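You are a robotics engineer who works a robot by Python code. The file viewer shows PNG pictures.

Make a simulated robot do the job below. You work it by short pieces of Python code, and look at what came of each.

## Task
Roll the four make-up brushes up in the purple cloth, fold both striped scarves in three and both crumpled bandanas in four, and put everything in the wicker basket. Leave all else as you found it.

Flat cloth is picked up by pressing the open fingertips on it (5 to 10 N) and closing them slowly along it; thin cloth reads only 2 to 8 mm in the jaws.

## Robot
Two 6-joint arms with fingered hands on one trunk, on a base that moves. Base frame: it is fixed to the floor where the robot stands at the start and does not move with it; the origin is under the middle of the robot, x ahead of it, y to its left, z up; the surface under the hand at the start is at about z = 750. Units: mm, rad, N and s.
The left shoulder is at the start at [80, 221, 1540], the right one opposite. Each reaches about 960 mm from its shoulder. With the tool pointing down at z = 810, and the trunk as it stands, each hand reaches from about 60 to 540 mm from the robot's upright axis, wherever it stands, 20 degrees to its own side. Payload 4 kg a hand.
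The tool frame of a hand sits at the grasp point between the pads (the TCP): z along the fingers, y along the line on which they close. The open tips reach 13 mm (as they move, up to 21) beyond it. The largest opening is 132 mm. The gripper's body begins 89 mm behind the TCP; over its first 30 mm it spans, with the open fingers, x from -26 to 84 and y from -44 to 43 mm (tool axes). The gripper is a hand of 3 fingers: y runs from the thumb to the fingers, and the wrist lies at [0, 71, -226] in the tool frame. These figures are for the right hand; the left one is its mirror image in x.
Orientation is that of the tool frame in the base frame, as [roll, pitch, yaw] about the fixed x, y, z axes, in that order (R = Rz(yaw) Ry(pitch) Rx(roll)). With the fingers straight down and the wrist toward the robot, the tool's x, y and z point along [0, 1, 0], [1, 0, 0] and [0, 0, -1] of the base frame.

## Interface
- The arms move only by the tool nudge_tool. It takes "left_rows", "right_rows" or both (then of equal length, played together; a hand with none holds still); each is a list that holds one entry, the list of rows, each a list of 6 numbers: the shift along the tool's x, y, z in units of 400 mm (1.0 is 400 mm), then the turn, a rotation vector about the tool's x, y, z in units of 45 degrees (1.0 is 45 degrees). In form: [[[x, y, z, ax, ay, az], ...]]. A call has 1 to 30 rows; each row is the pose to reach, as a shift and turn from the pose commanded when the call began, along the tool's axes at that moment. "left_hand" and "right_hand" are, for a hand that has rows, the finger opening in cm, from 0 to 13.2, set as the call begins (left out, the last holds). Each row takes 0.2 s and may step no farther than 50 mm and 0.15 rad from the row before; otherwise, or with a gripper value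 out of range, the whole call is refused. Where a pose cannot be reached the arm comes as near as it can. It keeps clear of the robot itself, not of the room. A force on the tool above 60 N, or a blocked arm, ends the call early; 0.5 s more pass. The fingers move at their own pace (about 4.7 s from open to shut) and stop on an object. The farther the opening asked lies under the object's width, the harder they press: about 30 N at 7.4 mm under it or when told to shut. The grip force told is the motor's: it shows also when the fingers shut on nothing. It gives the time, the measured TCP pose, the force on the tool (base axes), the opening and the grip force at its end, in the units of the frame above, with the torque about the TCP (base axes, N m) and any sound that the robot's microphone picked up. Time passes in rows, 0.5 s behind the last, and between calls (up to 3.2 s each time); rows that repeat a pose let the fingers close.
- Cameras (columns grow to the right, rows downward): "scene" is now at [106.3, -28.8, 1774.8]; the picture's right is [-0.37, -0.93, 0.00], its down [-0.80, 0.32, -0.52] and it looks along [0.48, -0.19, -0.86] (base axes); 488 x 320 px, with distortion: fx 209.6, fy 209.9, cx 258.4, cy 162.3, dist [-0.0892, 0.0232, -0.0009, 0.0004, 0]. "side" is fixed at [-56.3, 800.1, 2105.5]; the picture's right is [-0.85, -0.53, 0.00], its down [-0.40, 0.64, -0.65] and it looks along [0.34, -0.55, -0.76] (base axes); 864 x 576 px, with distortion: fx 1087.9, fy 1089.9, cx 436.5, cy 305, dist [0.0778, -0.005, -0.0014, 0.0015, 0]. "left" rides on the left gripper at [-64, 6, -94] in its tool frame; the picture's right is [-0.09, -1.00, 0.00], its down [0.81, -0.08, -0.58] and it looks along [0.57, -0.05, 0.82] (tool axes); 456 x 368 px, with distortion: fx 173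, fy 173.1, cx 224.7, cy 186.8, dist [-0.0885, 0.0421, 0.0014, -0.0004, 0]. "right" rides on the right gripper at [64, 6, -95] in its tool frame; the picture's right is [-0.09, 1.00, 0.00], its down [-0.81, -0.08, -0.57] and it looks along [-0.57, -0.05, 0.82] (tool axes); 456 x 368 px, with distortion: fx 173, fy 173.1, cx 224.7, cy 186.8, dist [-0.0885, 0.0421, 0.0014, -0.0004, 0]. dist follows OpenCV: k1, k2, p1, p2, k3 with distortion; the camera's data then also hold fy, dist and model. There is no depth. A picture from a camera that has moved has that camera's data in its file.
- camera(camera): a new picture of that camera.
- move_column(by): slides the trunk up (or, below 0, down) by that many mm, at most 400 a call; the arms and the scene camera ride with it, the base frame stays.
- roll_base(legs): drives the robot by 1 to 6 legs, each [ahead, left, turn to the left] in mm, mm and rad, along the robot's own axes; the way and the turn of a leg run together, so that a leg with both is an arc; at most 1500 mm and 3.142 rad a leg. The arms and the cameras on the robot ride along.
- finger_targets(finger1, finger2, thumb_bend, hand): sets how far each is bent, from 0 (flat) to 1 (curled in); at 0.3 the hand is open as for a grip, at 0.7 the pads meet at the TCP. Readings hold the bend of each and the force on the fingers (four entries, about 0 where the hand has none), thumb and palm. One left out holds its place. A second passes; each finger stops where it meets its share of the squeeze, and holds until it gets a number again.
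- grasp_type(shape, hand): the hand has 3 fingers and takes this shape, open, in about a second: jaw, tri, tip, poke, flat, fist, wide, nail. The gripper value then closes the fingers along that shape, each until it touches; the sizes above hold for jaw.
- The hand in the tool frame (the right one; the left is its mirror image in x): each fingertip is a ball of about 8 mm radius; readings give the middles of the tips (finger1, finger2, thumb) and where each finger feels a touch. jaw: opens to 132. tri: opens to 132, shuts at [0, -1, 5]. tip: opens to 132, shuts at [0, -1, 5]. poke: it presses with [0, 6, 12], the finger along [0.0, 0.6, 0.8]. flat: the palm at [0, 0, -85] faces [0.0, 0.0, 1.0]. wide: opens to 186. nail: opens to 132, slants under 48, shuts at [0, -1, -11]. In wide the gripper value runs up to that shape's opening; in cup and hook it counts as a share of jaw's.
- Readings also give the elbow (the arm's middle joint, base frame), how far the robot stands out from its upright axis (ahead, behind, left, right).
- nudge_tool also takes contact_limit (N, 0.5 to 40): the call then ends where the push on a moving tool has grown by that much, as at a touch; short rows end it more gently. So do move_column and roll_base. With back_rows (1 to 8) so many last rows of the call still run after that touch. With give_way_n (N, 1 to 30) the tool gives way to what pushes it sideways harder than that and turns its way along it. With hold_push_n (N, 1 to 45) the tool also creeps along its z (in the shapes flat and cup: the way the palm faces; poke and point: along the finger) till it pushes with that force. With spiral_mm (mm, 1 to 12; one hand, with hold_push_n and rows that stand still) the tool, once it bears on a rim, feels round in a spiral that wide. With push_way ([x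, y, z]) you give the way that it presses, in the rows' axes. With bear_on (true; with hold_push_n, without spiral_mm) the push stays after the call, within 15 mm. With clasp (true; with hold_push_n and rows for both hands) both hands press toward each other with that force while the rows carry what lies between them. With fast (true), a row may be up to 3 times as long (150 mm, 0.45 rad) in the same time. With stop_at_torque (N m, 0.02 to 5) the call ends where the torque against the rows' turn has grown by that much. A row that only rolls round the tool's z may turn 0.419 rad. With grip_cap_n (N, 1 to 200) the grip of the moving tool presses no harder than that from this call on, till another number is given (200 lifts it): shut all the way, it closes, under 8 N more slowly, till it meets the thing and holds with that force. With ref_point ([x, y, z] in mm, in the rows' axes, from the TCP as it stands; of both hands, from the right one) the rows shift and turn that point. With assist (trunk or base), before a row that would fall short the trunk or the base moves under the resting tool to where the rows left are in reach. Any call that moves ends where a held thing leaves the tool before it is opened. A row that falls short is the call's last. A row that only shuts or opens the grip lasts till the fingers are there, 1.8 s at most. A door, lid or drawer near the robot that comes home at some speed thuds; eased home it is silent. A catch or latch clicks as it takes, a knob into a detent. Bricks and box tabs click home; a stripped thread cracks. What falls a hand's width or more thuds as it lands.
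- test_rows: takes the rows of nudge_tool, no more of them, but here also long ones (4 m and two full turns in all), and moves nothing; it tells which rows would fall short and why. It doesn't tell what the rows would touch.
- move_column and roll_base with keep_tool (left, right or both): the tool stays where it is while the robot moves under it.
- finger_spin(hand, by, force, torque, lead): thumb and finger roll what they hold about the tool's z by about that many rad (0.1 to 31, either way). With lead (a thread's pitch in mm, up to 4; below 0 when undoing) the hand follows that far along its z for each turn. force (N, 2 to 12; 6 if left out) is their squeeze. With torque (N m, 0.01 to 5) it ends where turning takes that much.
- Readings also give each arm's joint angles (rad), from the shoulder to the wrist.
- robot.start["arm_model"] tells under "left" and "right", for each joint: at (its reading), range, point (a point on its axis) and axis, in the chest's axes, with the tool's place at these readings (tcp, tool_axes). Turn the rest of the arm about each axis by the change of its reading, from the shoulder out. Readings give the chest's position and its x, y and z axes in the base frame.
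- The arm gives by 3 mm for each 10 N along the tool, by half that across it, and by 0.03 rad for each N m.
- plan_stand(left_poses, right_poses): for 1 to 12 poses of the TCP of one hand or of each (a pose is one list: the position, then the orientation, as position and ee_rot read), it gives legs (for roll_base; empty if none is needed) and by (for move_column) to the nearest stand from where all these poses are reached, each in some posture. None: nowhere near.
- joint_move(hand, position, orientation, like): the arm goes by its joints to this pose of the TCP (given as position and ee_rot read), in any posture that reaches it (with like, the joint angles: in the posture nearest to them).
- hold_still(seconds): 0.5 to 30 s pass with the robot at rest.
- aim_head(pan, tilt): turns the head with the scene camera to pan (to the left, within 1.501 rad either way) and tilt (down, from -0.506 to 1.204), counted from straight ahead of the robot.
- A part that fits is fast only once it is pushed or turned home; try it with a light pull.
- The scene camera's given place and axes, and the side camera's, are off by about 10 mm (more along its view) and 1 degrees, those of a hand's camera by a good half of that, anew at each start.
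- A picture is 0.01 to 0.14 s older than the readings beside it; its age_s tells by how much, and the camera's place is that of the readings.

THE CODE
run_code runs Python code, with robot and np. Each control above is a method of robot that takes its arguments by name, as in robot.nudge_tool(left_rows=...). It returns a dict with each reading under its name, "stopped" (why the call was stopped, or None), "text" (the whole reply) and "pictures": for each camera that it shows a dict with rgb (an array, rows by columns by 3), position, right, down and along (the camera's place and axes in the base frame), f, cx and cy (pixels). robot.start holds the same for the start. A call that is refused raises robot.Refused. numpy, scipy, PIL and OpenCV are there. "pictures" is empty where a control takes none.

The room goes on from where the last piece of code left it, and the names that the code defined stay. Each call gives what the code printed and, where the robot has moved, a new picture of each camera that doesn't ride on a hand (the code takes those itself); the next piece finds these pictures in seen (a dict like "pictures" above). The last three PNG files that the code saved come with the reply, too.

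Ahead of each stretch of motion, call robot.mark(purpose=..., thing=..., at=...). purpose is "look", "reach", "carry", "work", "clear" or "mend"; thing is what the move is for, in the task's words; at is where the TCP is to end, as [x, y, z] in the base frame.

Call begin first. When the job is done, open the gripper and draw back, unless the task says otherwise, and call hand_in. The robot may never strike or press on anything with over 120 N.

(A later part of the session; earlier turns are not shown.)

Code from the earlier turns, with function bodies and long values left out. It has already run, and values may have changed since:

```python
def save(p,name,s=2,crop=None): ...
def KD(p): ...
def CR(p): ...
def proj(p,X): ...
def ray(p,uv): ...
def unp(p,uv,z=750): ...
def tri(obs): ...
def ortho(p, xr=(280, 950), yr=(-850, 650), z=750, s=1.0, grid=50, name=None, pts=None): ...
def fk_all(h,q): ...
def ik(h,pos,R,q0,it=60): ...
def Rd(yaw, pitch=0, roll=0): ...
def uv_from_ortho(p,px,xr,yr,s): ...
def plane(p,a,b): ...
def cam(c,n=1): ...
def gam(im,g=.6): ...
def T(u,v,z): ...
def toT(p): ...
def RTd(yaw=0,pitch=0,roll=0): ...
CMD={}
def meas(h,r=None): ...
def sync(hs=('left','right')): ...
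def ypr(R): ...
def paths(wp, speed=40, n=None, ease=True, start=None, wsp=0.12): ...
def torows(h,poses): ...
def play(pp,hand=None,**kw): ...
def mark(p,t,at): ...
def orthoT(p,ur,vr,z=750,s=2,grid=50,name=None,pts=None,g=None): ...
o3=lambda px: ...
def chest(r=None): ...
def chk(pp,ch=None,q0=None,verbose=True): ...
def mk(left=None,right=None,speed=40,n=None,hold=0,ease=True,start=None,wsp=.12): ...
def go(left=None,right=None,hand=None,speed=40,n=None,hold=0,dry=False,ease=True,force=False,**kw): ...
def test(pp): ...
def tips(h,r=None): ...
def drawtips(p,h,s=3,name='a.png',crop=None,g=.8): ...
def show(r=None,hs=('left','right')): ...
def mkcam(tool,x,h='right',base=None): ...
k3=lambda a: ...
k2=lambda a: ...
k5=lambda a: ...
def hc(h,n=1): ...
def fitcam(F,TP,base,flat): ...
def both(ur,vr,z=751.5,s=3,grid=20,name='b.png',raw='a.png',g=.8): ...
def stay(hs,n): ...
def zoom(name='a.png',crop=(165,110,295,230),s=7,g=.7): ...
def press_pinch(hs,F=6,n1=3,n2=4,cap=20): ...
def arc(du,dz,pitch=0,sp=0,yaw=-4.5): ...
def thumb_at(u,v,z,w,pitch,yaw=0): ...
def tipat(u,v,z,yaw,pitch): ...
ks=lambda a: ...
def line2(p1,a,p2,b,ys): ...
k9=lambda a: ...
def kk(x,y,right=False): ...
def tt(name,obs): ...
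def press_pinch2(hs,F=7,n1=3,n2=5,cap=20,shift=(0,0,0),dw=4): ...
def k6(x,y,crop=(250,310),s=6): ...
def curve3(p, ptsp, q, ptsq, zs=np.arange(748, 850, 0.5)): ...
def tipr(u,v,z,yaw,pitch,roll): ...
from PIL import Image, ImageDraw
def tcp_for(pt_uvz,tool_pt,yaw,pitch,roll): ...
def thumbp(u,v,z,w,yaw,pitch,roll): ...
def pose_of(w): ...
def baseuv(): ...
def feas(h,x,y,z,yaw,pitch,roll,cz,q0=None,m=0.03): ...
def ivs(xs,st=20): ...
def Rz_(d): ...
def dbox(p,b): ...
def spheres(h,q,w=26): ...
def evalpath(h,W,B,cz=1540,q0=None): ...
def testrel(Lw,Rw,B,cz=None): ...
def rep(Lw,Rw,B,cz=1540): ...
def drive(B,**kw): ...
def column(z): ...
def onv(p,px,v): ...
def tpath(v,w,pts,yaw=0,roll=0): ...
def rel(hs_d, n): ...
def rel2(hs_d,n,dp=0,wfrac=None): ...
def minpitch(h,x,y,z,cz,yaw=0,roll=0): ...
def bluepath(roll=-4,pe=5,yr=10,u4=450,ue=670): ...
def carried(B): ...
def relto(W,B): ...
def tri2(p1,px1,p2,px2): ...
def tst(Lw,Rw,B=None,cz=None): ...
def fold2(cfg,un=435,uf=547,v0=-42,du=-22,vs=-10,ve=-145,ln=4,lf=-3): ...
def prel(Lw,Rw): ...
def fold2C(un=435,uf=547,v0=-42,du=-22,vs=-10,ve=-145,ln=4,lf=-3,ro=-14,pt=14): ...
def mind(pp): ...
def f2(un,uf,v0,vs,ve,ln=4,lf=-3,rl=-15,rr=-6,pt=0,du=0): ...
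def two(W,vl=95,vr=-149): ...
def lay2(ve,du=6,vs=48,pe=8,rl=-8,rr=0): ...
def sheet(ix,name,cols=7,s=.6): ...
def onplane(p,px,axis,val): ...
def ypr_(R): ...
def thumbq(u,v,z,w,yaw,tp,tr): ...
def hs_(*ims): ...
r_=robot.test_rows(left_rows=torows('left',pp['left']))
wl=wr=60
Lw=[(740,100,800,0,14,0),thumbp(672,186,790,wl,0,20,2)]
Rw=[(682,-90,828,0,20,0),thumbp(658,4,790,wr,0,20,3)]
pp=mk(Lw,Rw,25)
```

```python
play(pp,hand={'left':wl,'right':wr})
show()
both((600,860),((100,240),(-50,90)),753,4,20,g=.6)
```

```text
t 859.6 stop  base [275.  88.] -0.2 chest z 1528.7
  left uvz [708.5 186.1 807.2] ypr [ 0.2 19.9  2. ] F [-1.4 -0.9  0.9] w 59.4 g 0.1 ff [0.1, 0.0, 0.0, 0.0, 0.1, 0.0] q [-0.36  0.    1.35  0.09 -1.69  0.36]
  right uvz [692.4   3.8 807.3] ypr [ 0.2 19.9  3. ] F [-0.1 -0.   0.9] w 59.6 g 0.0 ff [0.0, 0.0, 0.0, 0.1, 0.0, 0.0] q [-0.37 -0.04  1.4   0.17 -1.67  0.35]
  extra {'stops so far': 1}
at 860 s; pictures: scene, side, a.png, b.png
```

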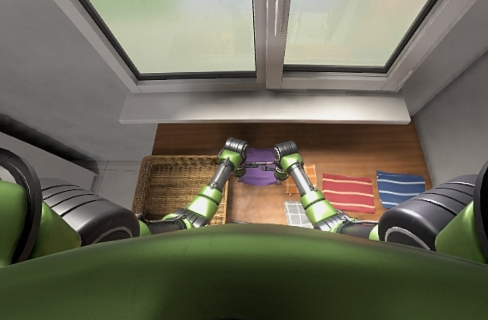

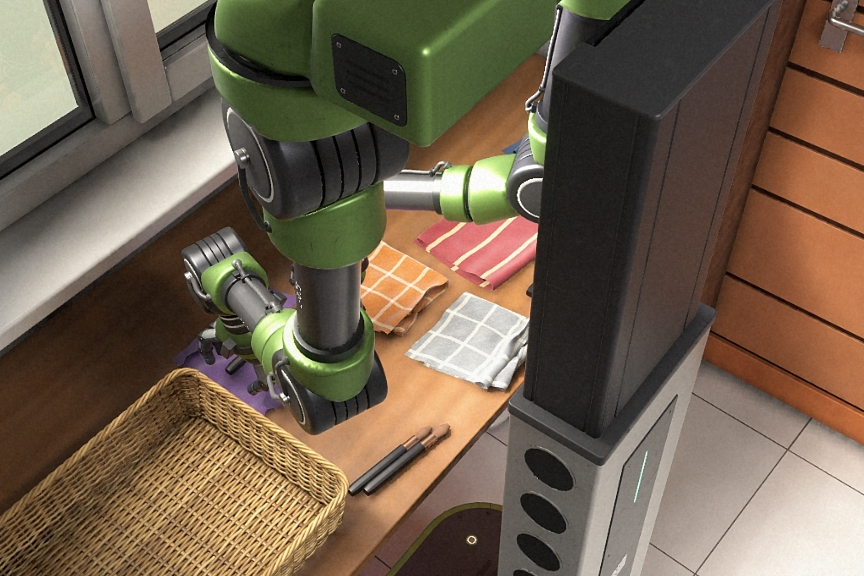

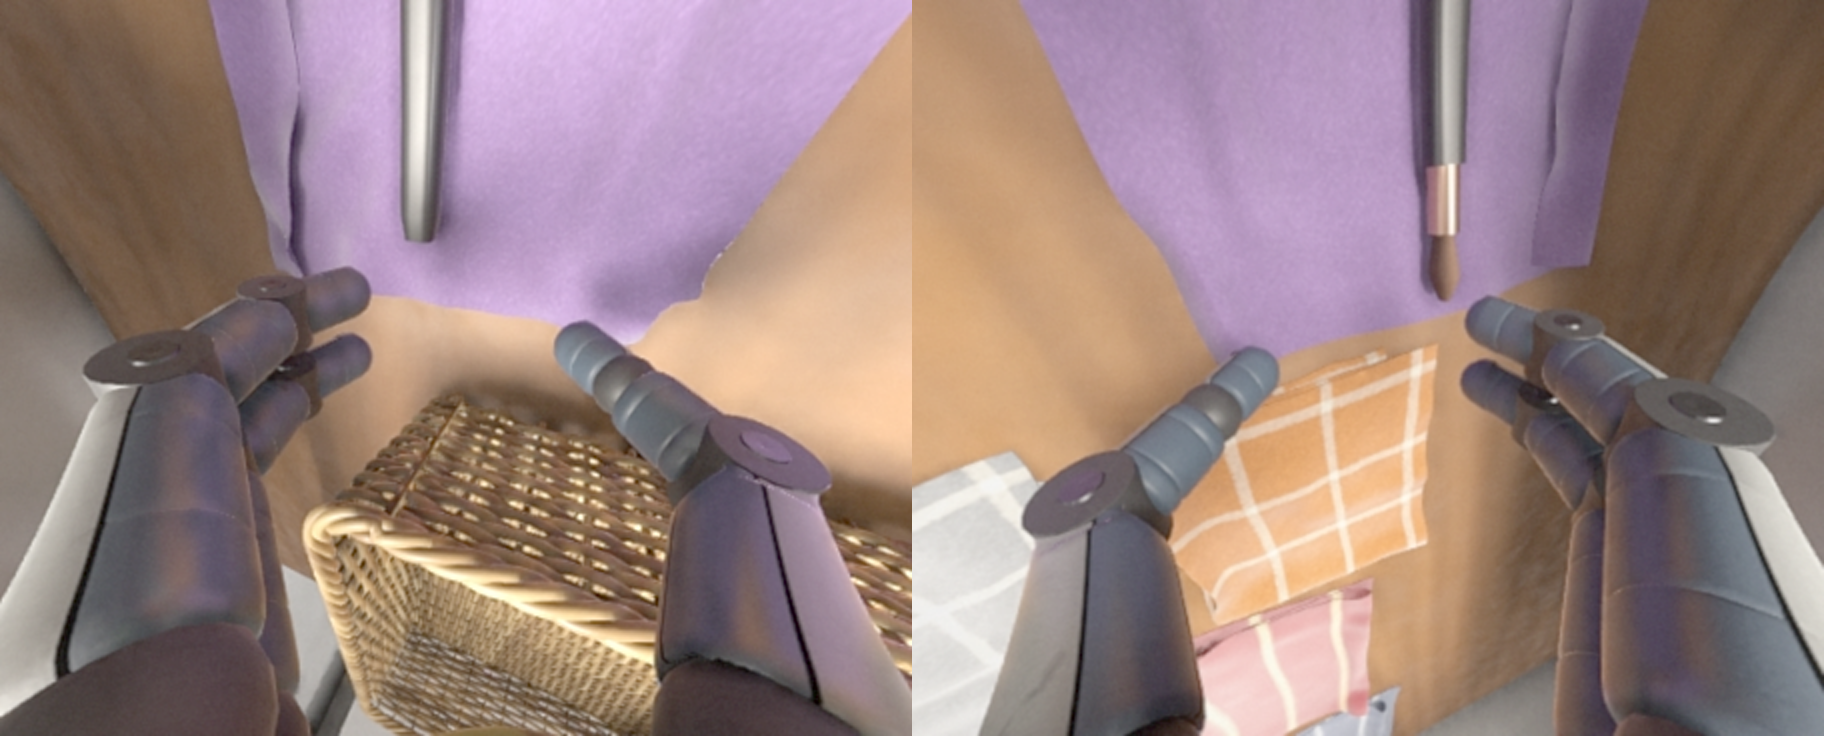

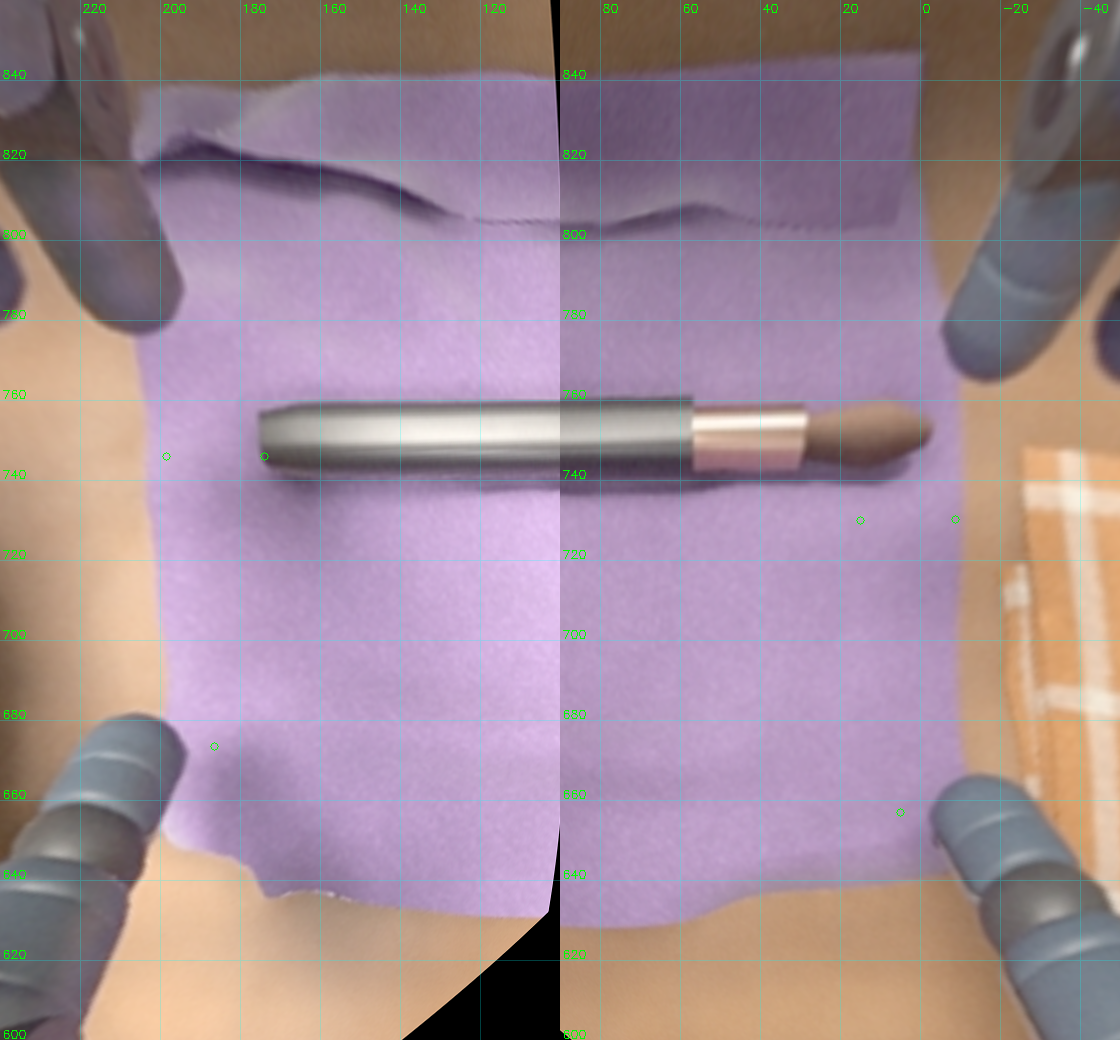

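```python
wl=wr=59.5
Lw=[thumbp(664,184,759.5,wl,0,20,2)];Rw=[thumbp(657,3,759.5,wr,0,20,3)]
mark('reach','purple cloth',Lw[0][:3])
play(mk(Lw,Rw,12))
LD=[thumbp(580,184.5,759.5,wl,0,20,2),thumbp(499,185,759.5,wl,0,19,2)]
RD=[thumbp(573,2.5,759.5,wr,0,20,3),thumbp(491,2,759.5,wr,0,19,3)]
mark('carry','purple cloth',LD[1][:3])
pp=mk(LD,RD,17);test(pp);print(mind(pp));print(tst(LD,RD));show()
play(pp)
show()
both((440,720),((100,240),(-50,90)),753,3.6,20,g=.7)
```

```text
test 12 rows: ['every row is in reach']
[16 16 16 16 17 17 17 17 17 18 18 18]
['every row is in reach']
t 861.2 stop  base [275.  88.] -0.2 chest z 1528.8
  left uvz [699.4 183.9 777.9] ypr [ 0.3 19.8  2.2] F [-0.6  0.2  4.9] w 58.6 g 0.1 ff [0.0, 0.1, 0.0, 0.0, 0.1, 0.0] q [-0.37  0.02  1.24  0.1  -1.6   0.37]
  right uvz [691.3   2.7 777.7] ypr [ 0.2 19.8  3.1] F [-1.1  0.1  3.8] w 59.6 g 0.0 ff [0.0, 0.0, 0.1, 0.0, 0.0, 0.1] q [-0.37 -0.01  1.27  0.17 -1.58  0.33]
  extra {'stops so far': 1}
t 864.2 stop  base [275.  88.] -0.2 chest z 1528.7
  left uvz [535.9 183.9 777.7] ypr [ 0.3 19.1  2.2] F [ 1.  -0.4  7.2] w 59.6 g 0.0 ff [0.0, 0.1, 0.0, 0.0, 0.0, 0.0] q [-0.64 -0.35  1.58  0.19 -1.55  0.62]
  right uvz [526.3   1.3 777.9] ypr [ 0.2 18.9  3. ] F [1.  0.1 4.5] w 60.3 g 0.0 ff [0.1, 0.0, 0.0, 0.0, 0.0, 0.0] q [-0.65 -0.38  1.6   0.26 -1.5   0.58]
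  extra {'stops so far': 1}
at 864 s; pictures: scene, side, a.png, b.png
```

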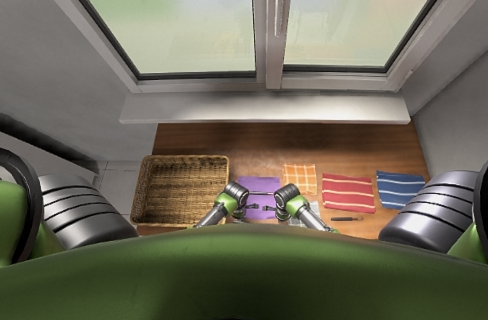

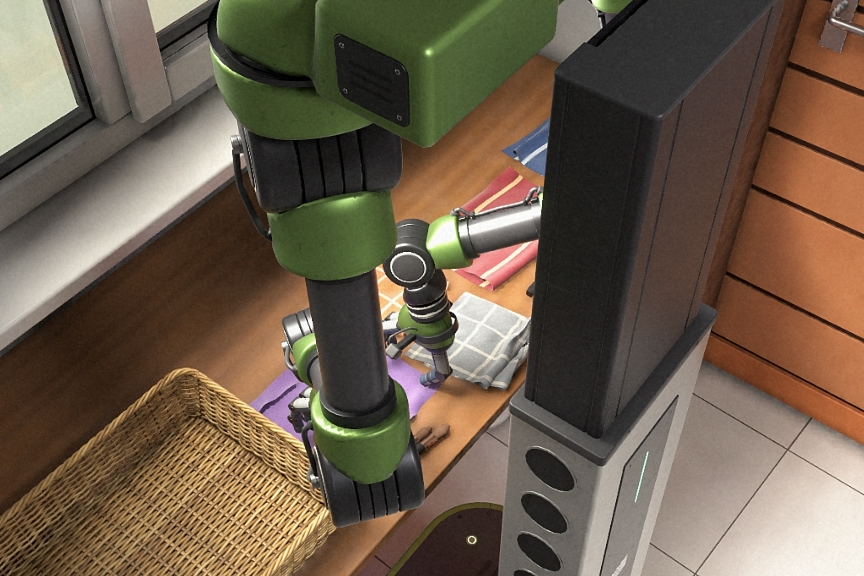

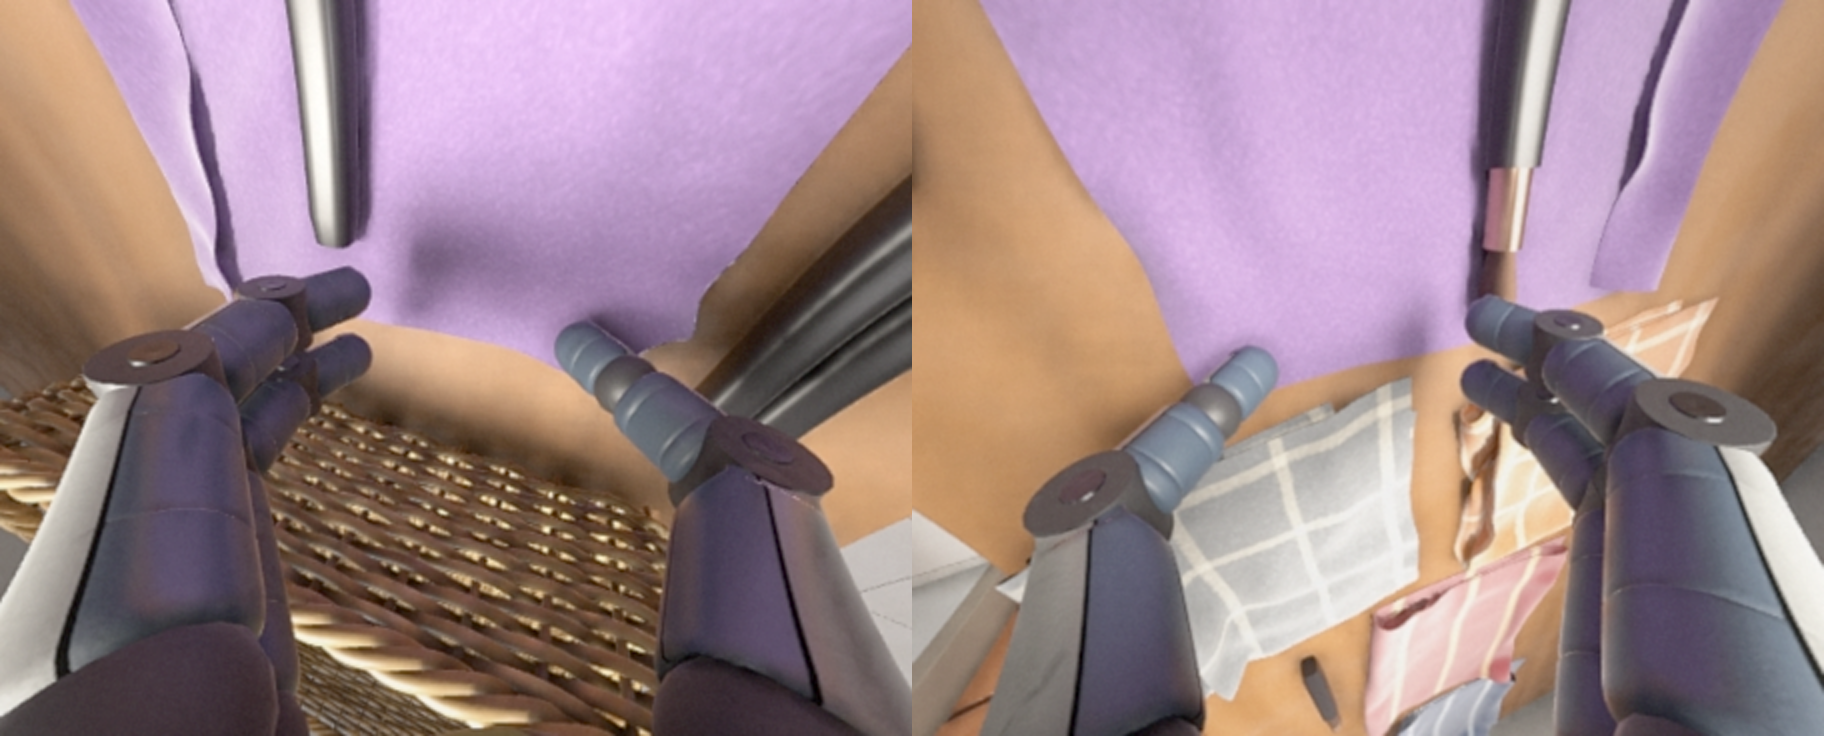

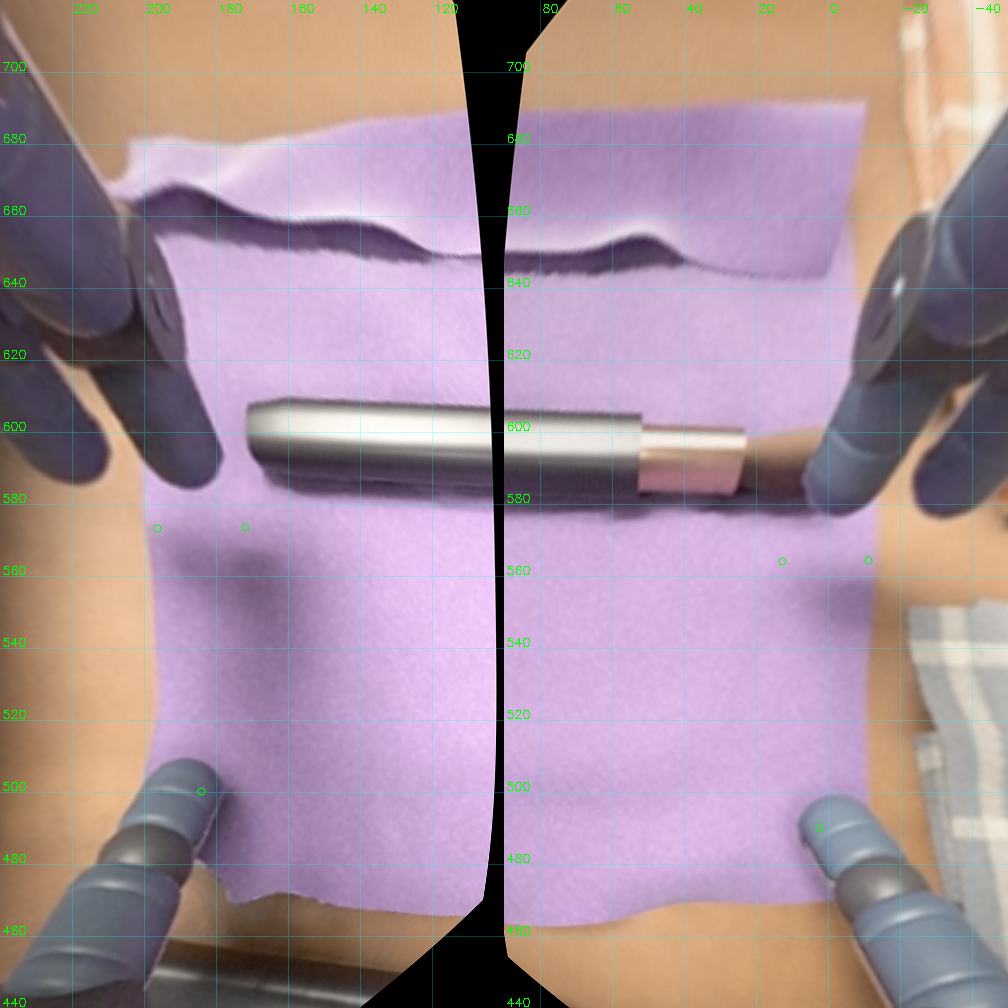

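```python
wl=59.5
Lw=[thumbp(505,182,785,wl,0,20,2),thumbp(610,130,795,wl,0,23,0),thumbp(652,45,785,wl,0,25,0),thumbp(653,38,766,wl,0,25,0)]
LS=[thumbp(653,38,760.5,wl,0,25,0),thumbp(700,41,760.5,wl,0,25,0),thumbp(742,44,760.2,wl,0,25,0)]
pr=toT(CMD['right'][0]);Rw=[tuple(pr)+(0,19,3)]
pp=mk(Lw+LS,Rw*7,25);test(pp);print(mind(pp));print(tst(Lw+LS,Rw*7))
```

```text
test 16 rows: ['every row is in reach']
[17 19 21 31 48 58 59 55 48 35 25 20 44 68 88 98]
['every row is in reach']
at 865 s; pictures: scene, side
```

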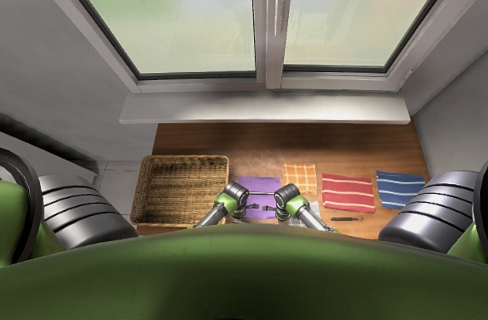

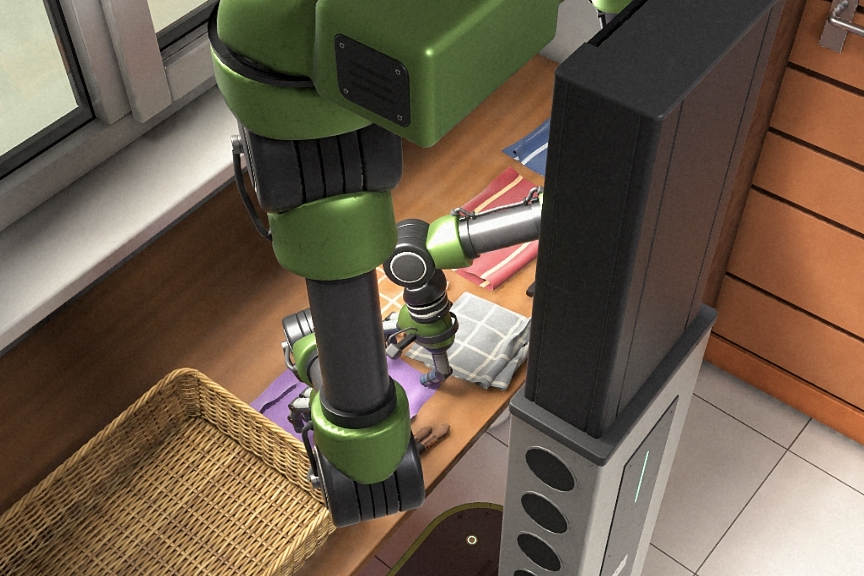

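```python
Lw=[thumbp(505,182,785,wl,0,20,2),thumbp(610,130,795,wl,0,20,0),thumbp(654,45,785,wl,0,19,0),thumbp(655,37,760.3,wl,0,18,0)]
LS=[thumbp(700,40,760.3,wl,0,21,0),thumbp(738,43,760,wl,0,24,0)]
pp=mk(Lw+LS,Rw*6,25);print(mind(pp));print(tst(Lw+LS,Rw*6))
mark('reach','purple cloth',Lw[-1][:3])
play(mk(Lw,None,28))
show()
l=hc('left');save(gam(l['rgb'],.7),'a.png',2)
```

```text
[17 19 21 32 50 61 63 61 52 40 35 30 47 70 87 95]
['every row is in reach']
t 867.7 stop  base [275.  88.] -0.2 chest z 1528.8
  left uvz [691.3  37.  777.3] ypr [ 0.4 18.1  0.3] F [-1.5  1.   5.4] w 58.8 g 0.1 ff [0.1, 0.1, 0.0, 0.0, 0.1, 0.0] q [-0.68  0.23  0.97  0.24 -1.51  0.64]
  right uvz [525.5   1.1 777.8] ypr [ 0.2 18.6  3.1] F [-0.6  0.7  5.2] w 60.1 g 0.1 ff [0.0, 0.1, 0.0, 0.0, 0.0, 0.0] q [-0.65 -0.38  1.6   0.26 -1.5   0.58]
  extra {'stops so far': 1}
at 868 s; pictures: scene, side, a.png
```

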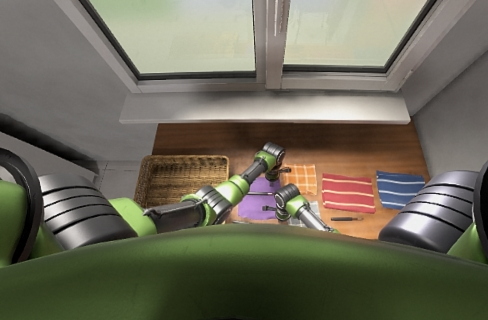

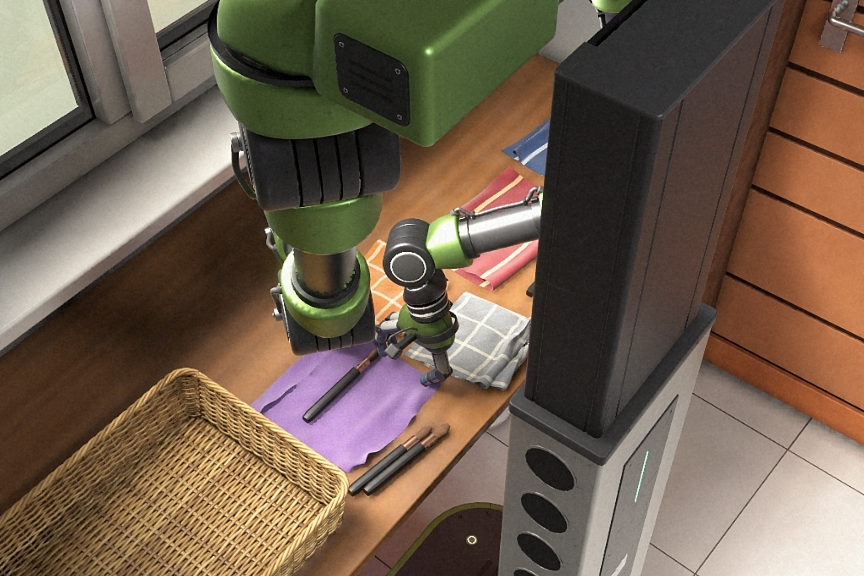

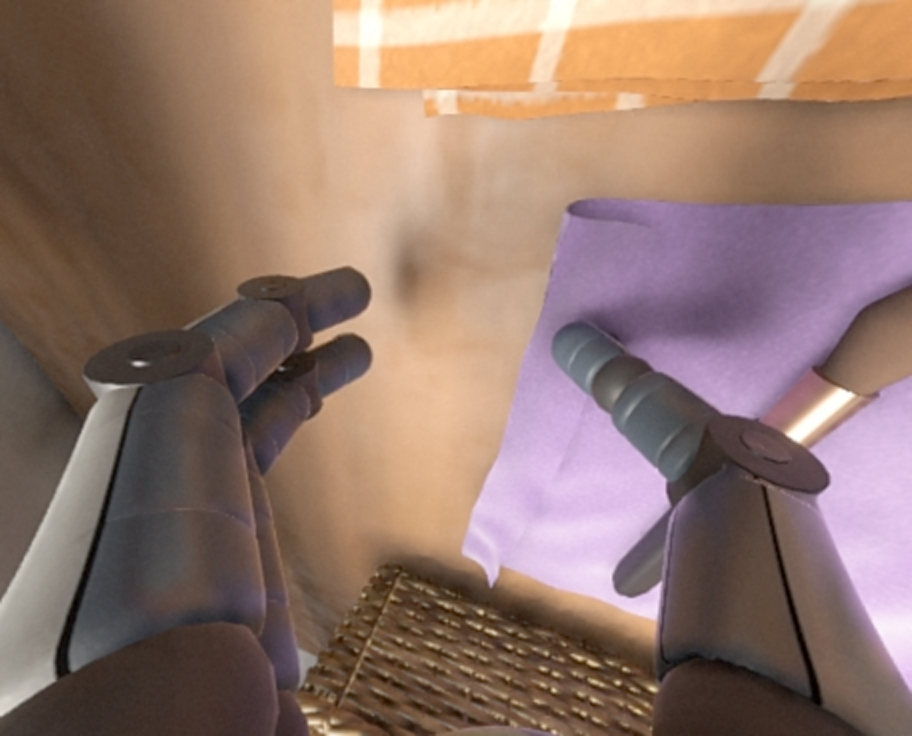

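```python
hs_(orthoT(l,(600,740),(-40,220),753,4,10,g=.7,pts=toT(tips('left')))).save('b.png')
LS=[thumbp(680,38,760.6,wl,0,19,0),thumbp(704,40,760.6,wl,0,20,0)]
mark('mend','purple cloth',LS[-1][:3])
play(mk(LS,None,8))
show()
l=hc('left');save(gam(l['rgb'],.7),'a.png',2)
hs_(orthoT(l,(600,740),(-40,220),753,4,10,g=.7,pts=toT(tips('left')))).save('c.png')
```

```text
t 870.0 stop  base [275.  88.] -0.2 chest z 1528.8
  left uvz [738.5  39.3 778.8] ypr [ 0.4 19.3  0.3] F [-5.2 -0.3  5.5] w 60.5 g 0.0 ff [0.0, 0.1, 0.1, 0.0, 0.0, 0.0] q [-0.62  0.35  0.8   0.21 -1.45  0.57]
  right uvz [5.258e+02 4.000e-01 7.775e+02] ypr [ 0.1 18.7  3. ] F [2.2 0.3 4.9] w 58.8 g 0.0 ff [0.1, 0.1, 0.1, 0.0, 0.0, 0.1] q [-0.65 -0.38  1.6   0.26 -1.5   0.58]
  extra {'stops so far': 1}
at 870 s; pictures: scene, side, b.png, a.png, c.png
```

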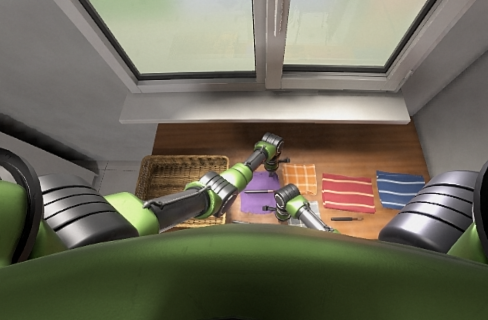

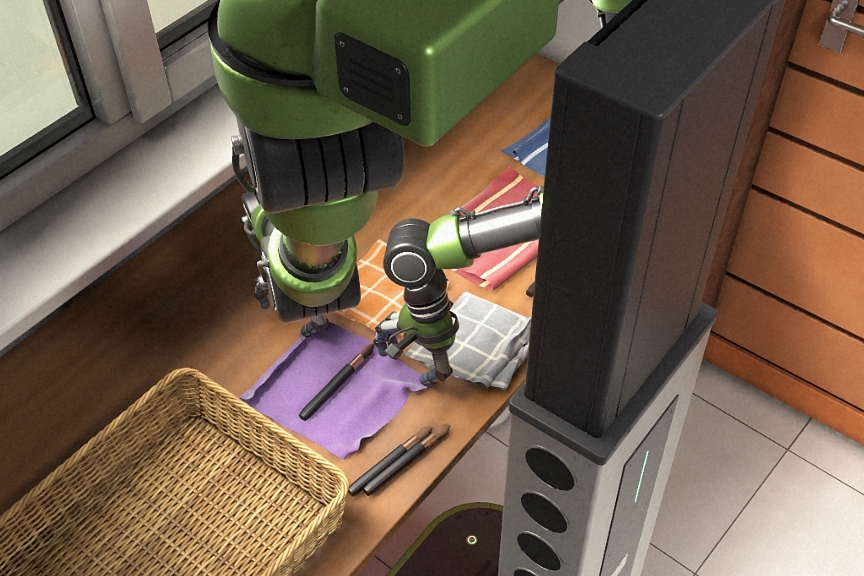

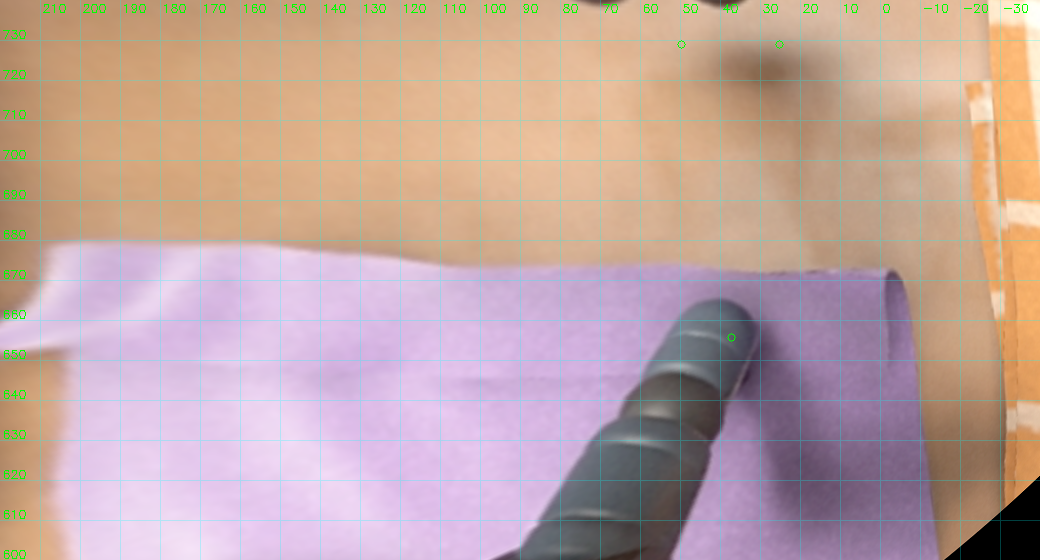

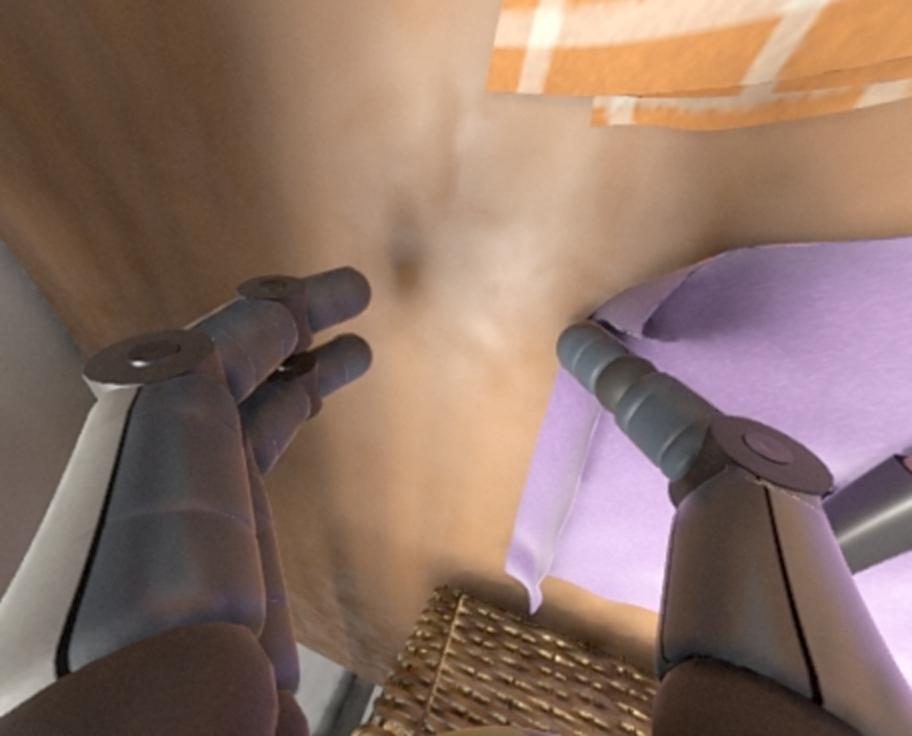

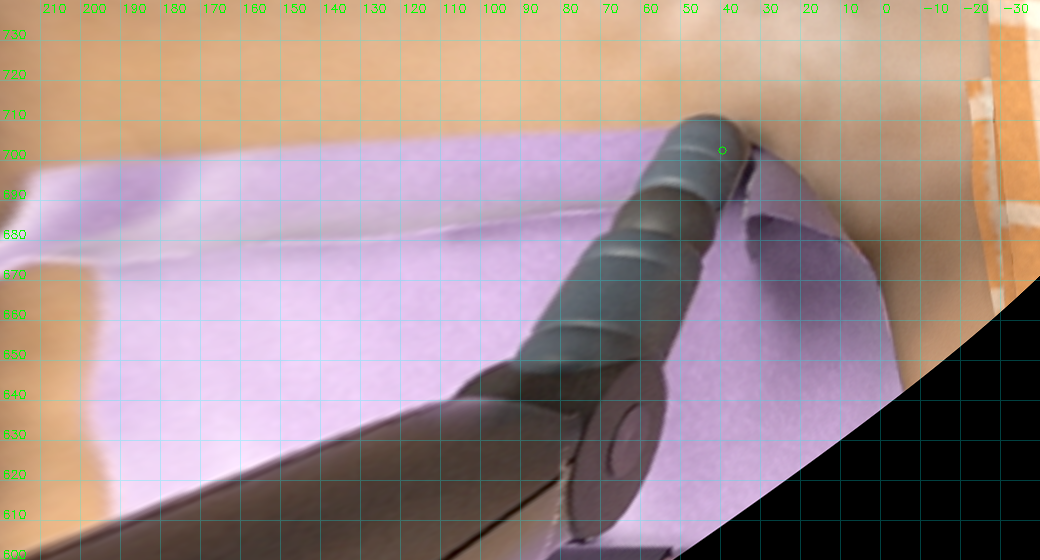

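```python
LS=[thumbp(710,39,763,wl,0,20,0),thumbp(716,38,768,wl,0,20,0),thumbp(700,60,795,wl,0,17,0),thumbp(660,90,830,wl,0,10,0)]
mark('clear','purple cloth',LS[-1][:3])
pp=mk(LS[:2],None,4);p2=mk(LS[2:],None,25,start={'left':pp['left'][-1]})
pp['left']+=p2['left'];test(pp);play(pp)
show()
l=hc('left');save(gam(l['rgb'],.7),'a.png',2)
ps=cam('side',2)
hs_(orthoT(l,(440,740),(-40,240),753,3,20,g=.7,pts=toT(tips('left'))),orthoT(ps,(440,740),(-40,240),753,3,20,g=.7)).save('c.png')
```

```text
test 12 rows: ['every row is in reach']
t 873.2 stop  base [275.  88.] -0.2 chest z 1528.7
  left uvz [698.6  90.2 840.8] ypr [ 0.2 10.1 -0.1] F [-0.5 -0.6  0.6] w 59.4 g 0.1 ff [0.0, 0.0, 0.1, 0.0, 0.0, 0.0] q [-0.52  0.16  1.26  0.27 -1.87  0.55]
  right uvz [5.250e+02 3.000e-01 7.775e+02] ypr [ 0.1 18.4  3. ] F [-0.6  0.4  5.9] w 60.3 g 0.0 ff [0.0, 0.0, 0.0, 0.0, 0.1, 0.0] q [-0.65 -0.38  1.6   0.26 -1.5   0.58]
  extra {'stops so far': 1}
at 873 s; pictures: scene, side, a.png, c.png
```

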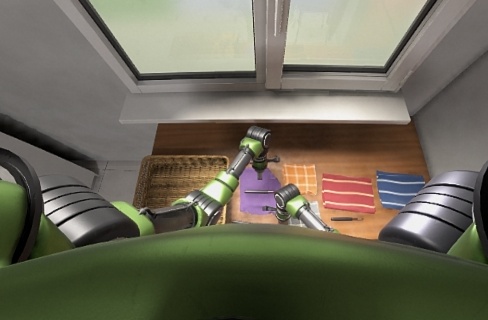

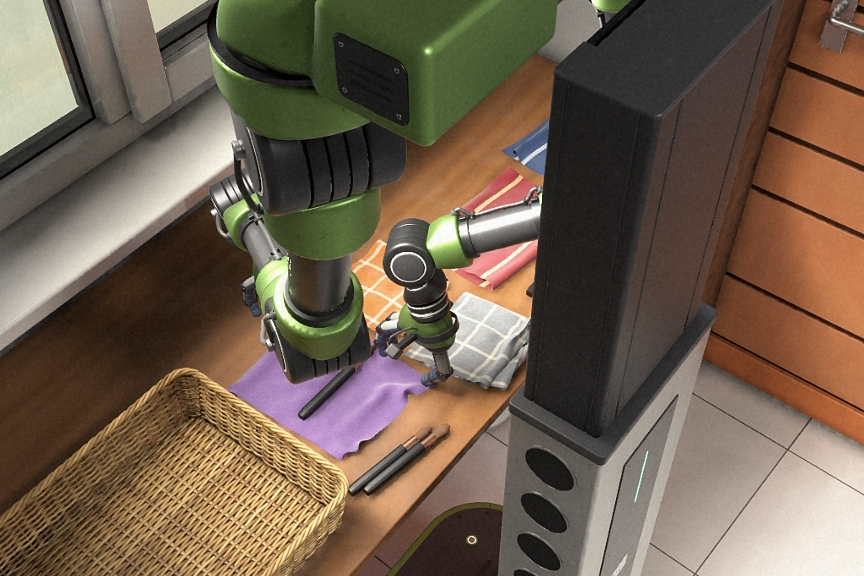

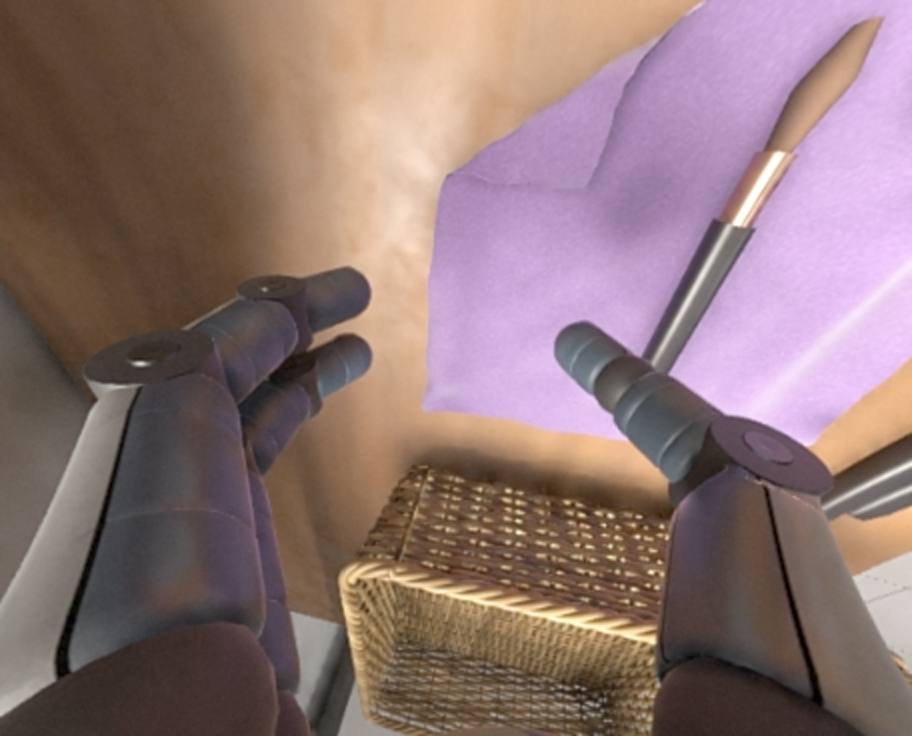

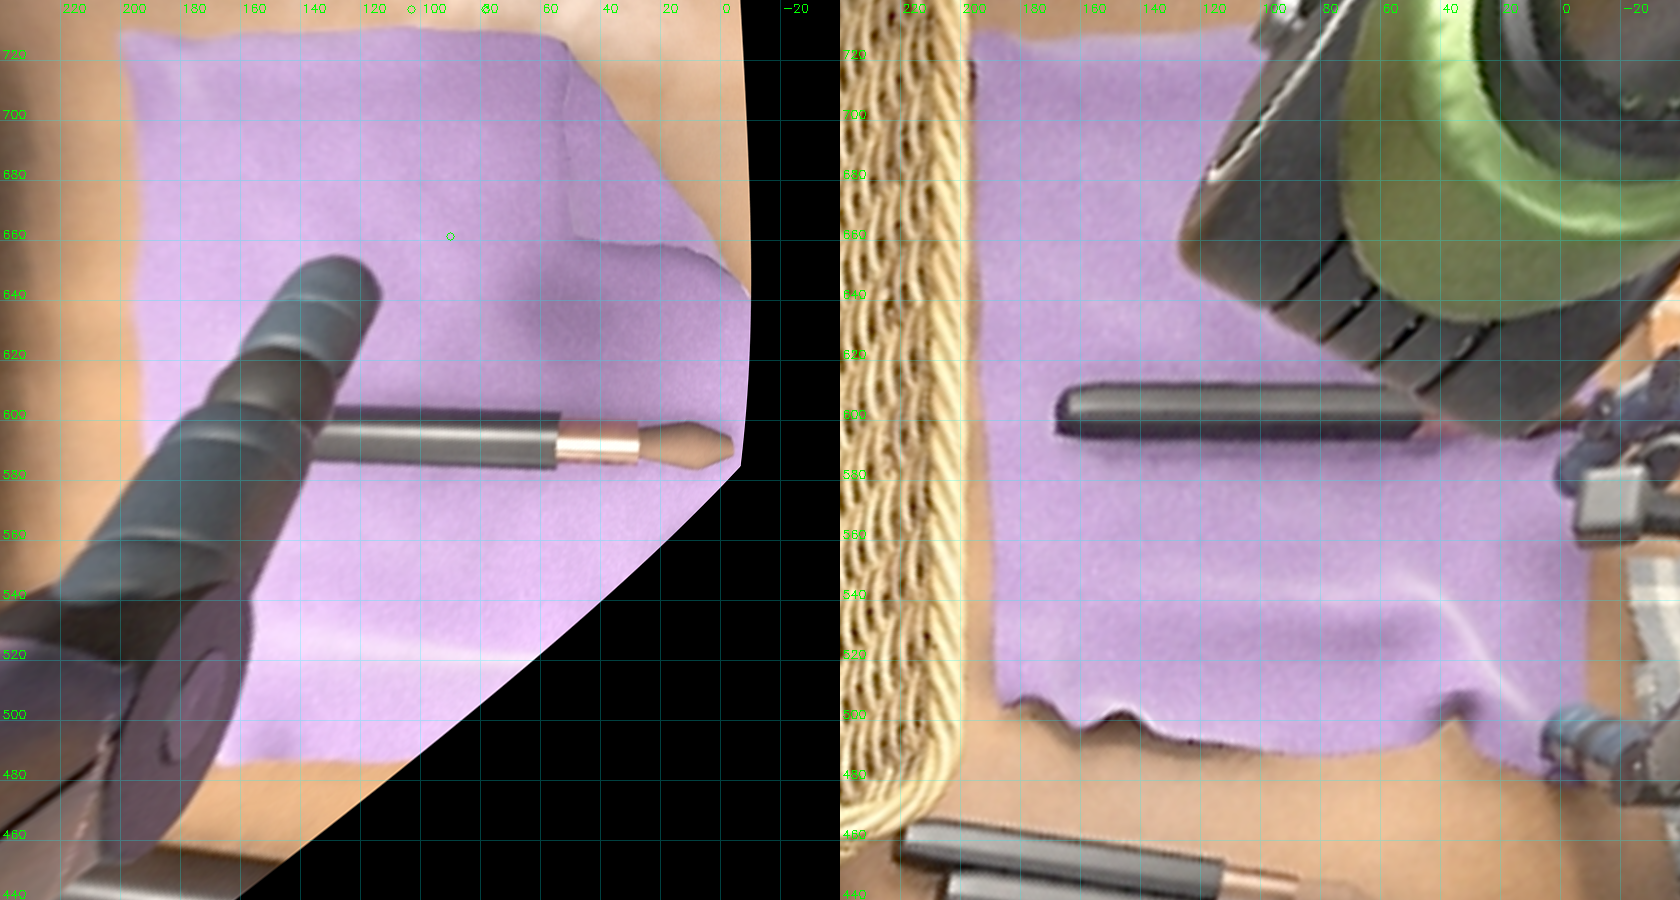

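```python
wl=59.5
Lw=[thumbp(662,55,790,wl,0,16,0),thumbp(664,44,763,wl,0,18,0)]
LS=[thumbp(690,20,762.8,wl,0,19,0),thumbp(712,-1,762.8,wl,0,20,0),thumbp(720,-3,778,wl,0,20,0)]
pp=mk(Lw+LS,Rw*5,25);print(mind(pp));print(tst(Lw+LS,Rw*5))
mark('mend','purple cloth',LS[1][:3])
pp=mk(Lw,None,22);p2=mk(LS,None,10,start={'left':pp['left'][-1]});pp['left']+=p2['left'];test(pp)
```

```text
[73 57 48 41 50 64 76 84]
['every row is in reach']
test 16 rows: ['every row is in reach']
at 873 s; pictures: scene, side
```

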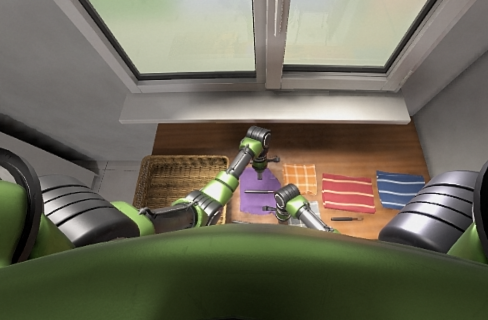

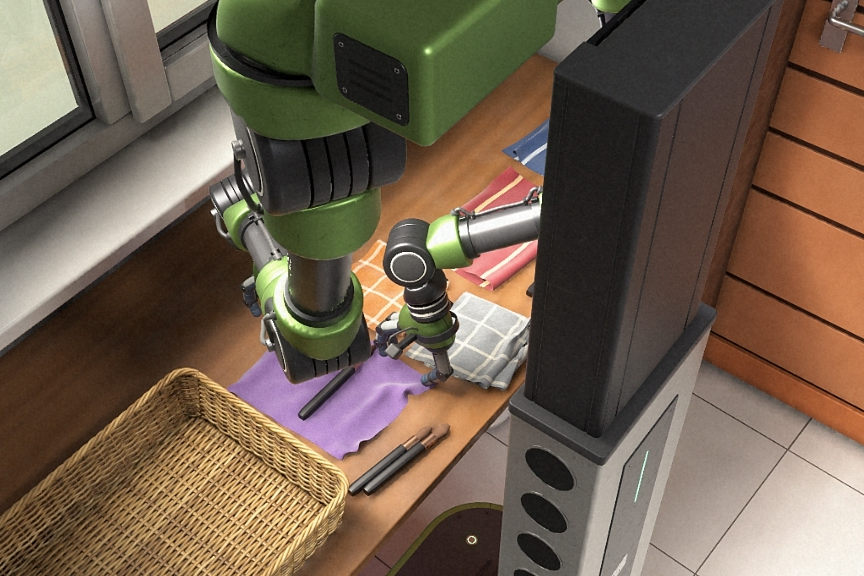

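```python
play(pp)
show()
l=hc('left');save(gam(l['rgb'],.7),'a.png',2)
ps=cam('side',2)
hs_(orthoT(l,(440,760),(-60,240),753,2.8,20,g=.7,pts=toT(tips('left'))),orthoT(ps,(440,760),(-60,240),753,2.8,20,g=.7)).save('c.png')
```

```text
t 876.9 stop  base [275.  88.] -0.2 chest z 1528.8
  left uvz [756.5  -3.3 795.4] ypr [ 0.3 19.8  0.3] F [-1.9 -0.6  0.4] w 59.6 g 0.1 ff [0.0, 0.0, 0.0, 0.0, 0.1, 0.1] q [-0.67  0.48  0.65  0.22 -1.41  0.61]
  right uvz [5.245e+02 1.000e-01 7.777e+02] ypr [ 0.1 18.4  3. ] F [-1.5  1.   6.5] w 59.6 g 0.1 ff [0.1, 0.0, 0.0, 0.1, 0.0, 0.1] q [-0.65 -0.38  1.6   0.26 -1.5   0.58]
  extra {'stops so far': 1}
at 877 s; pictures: scene, side, a.png, c.png
```

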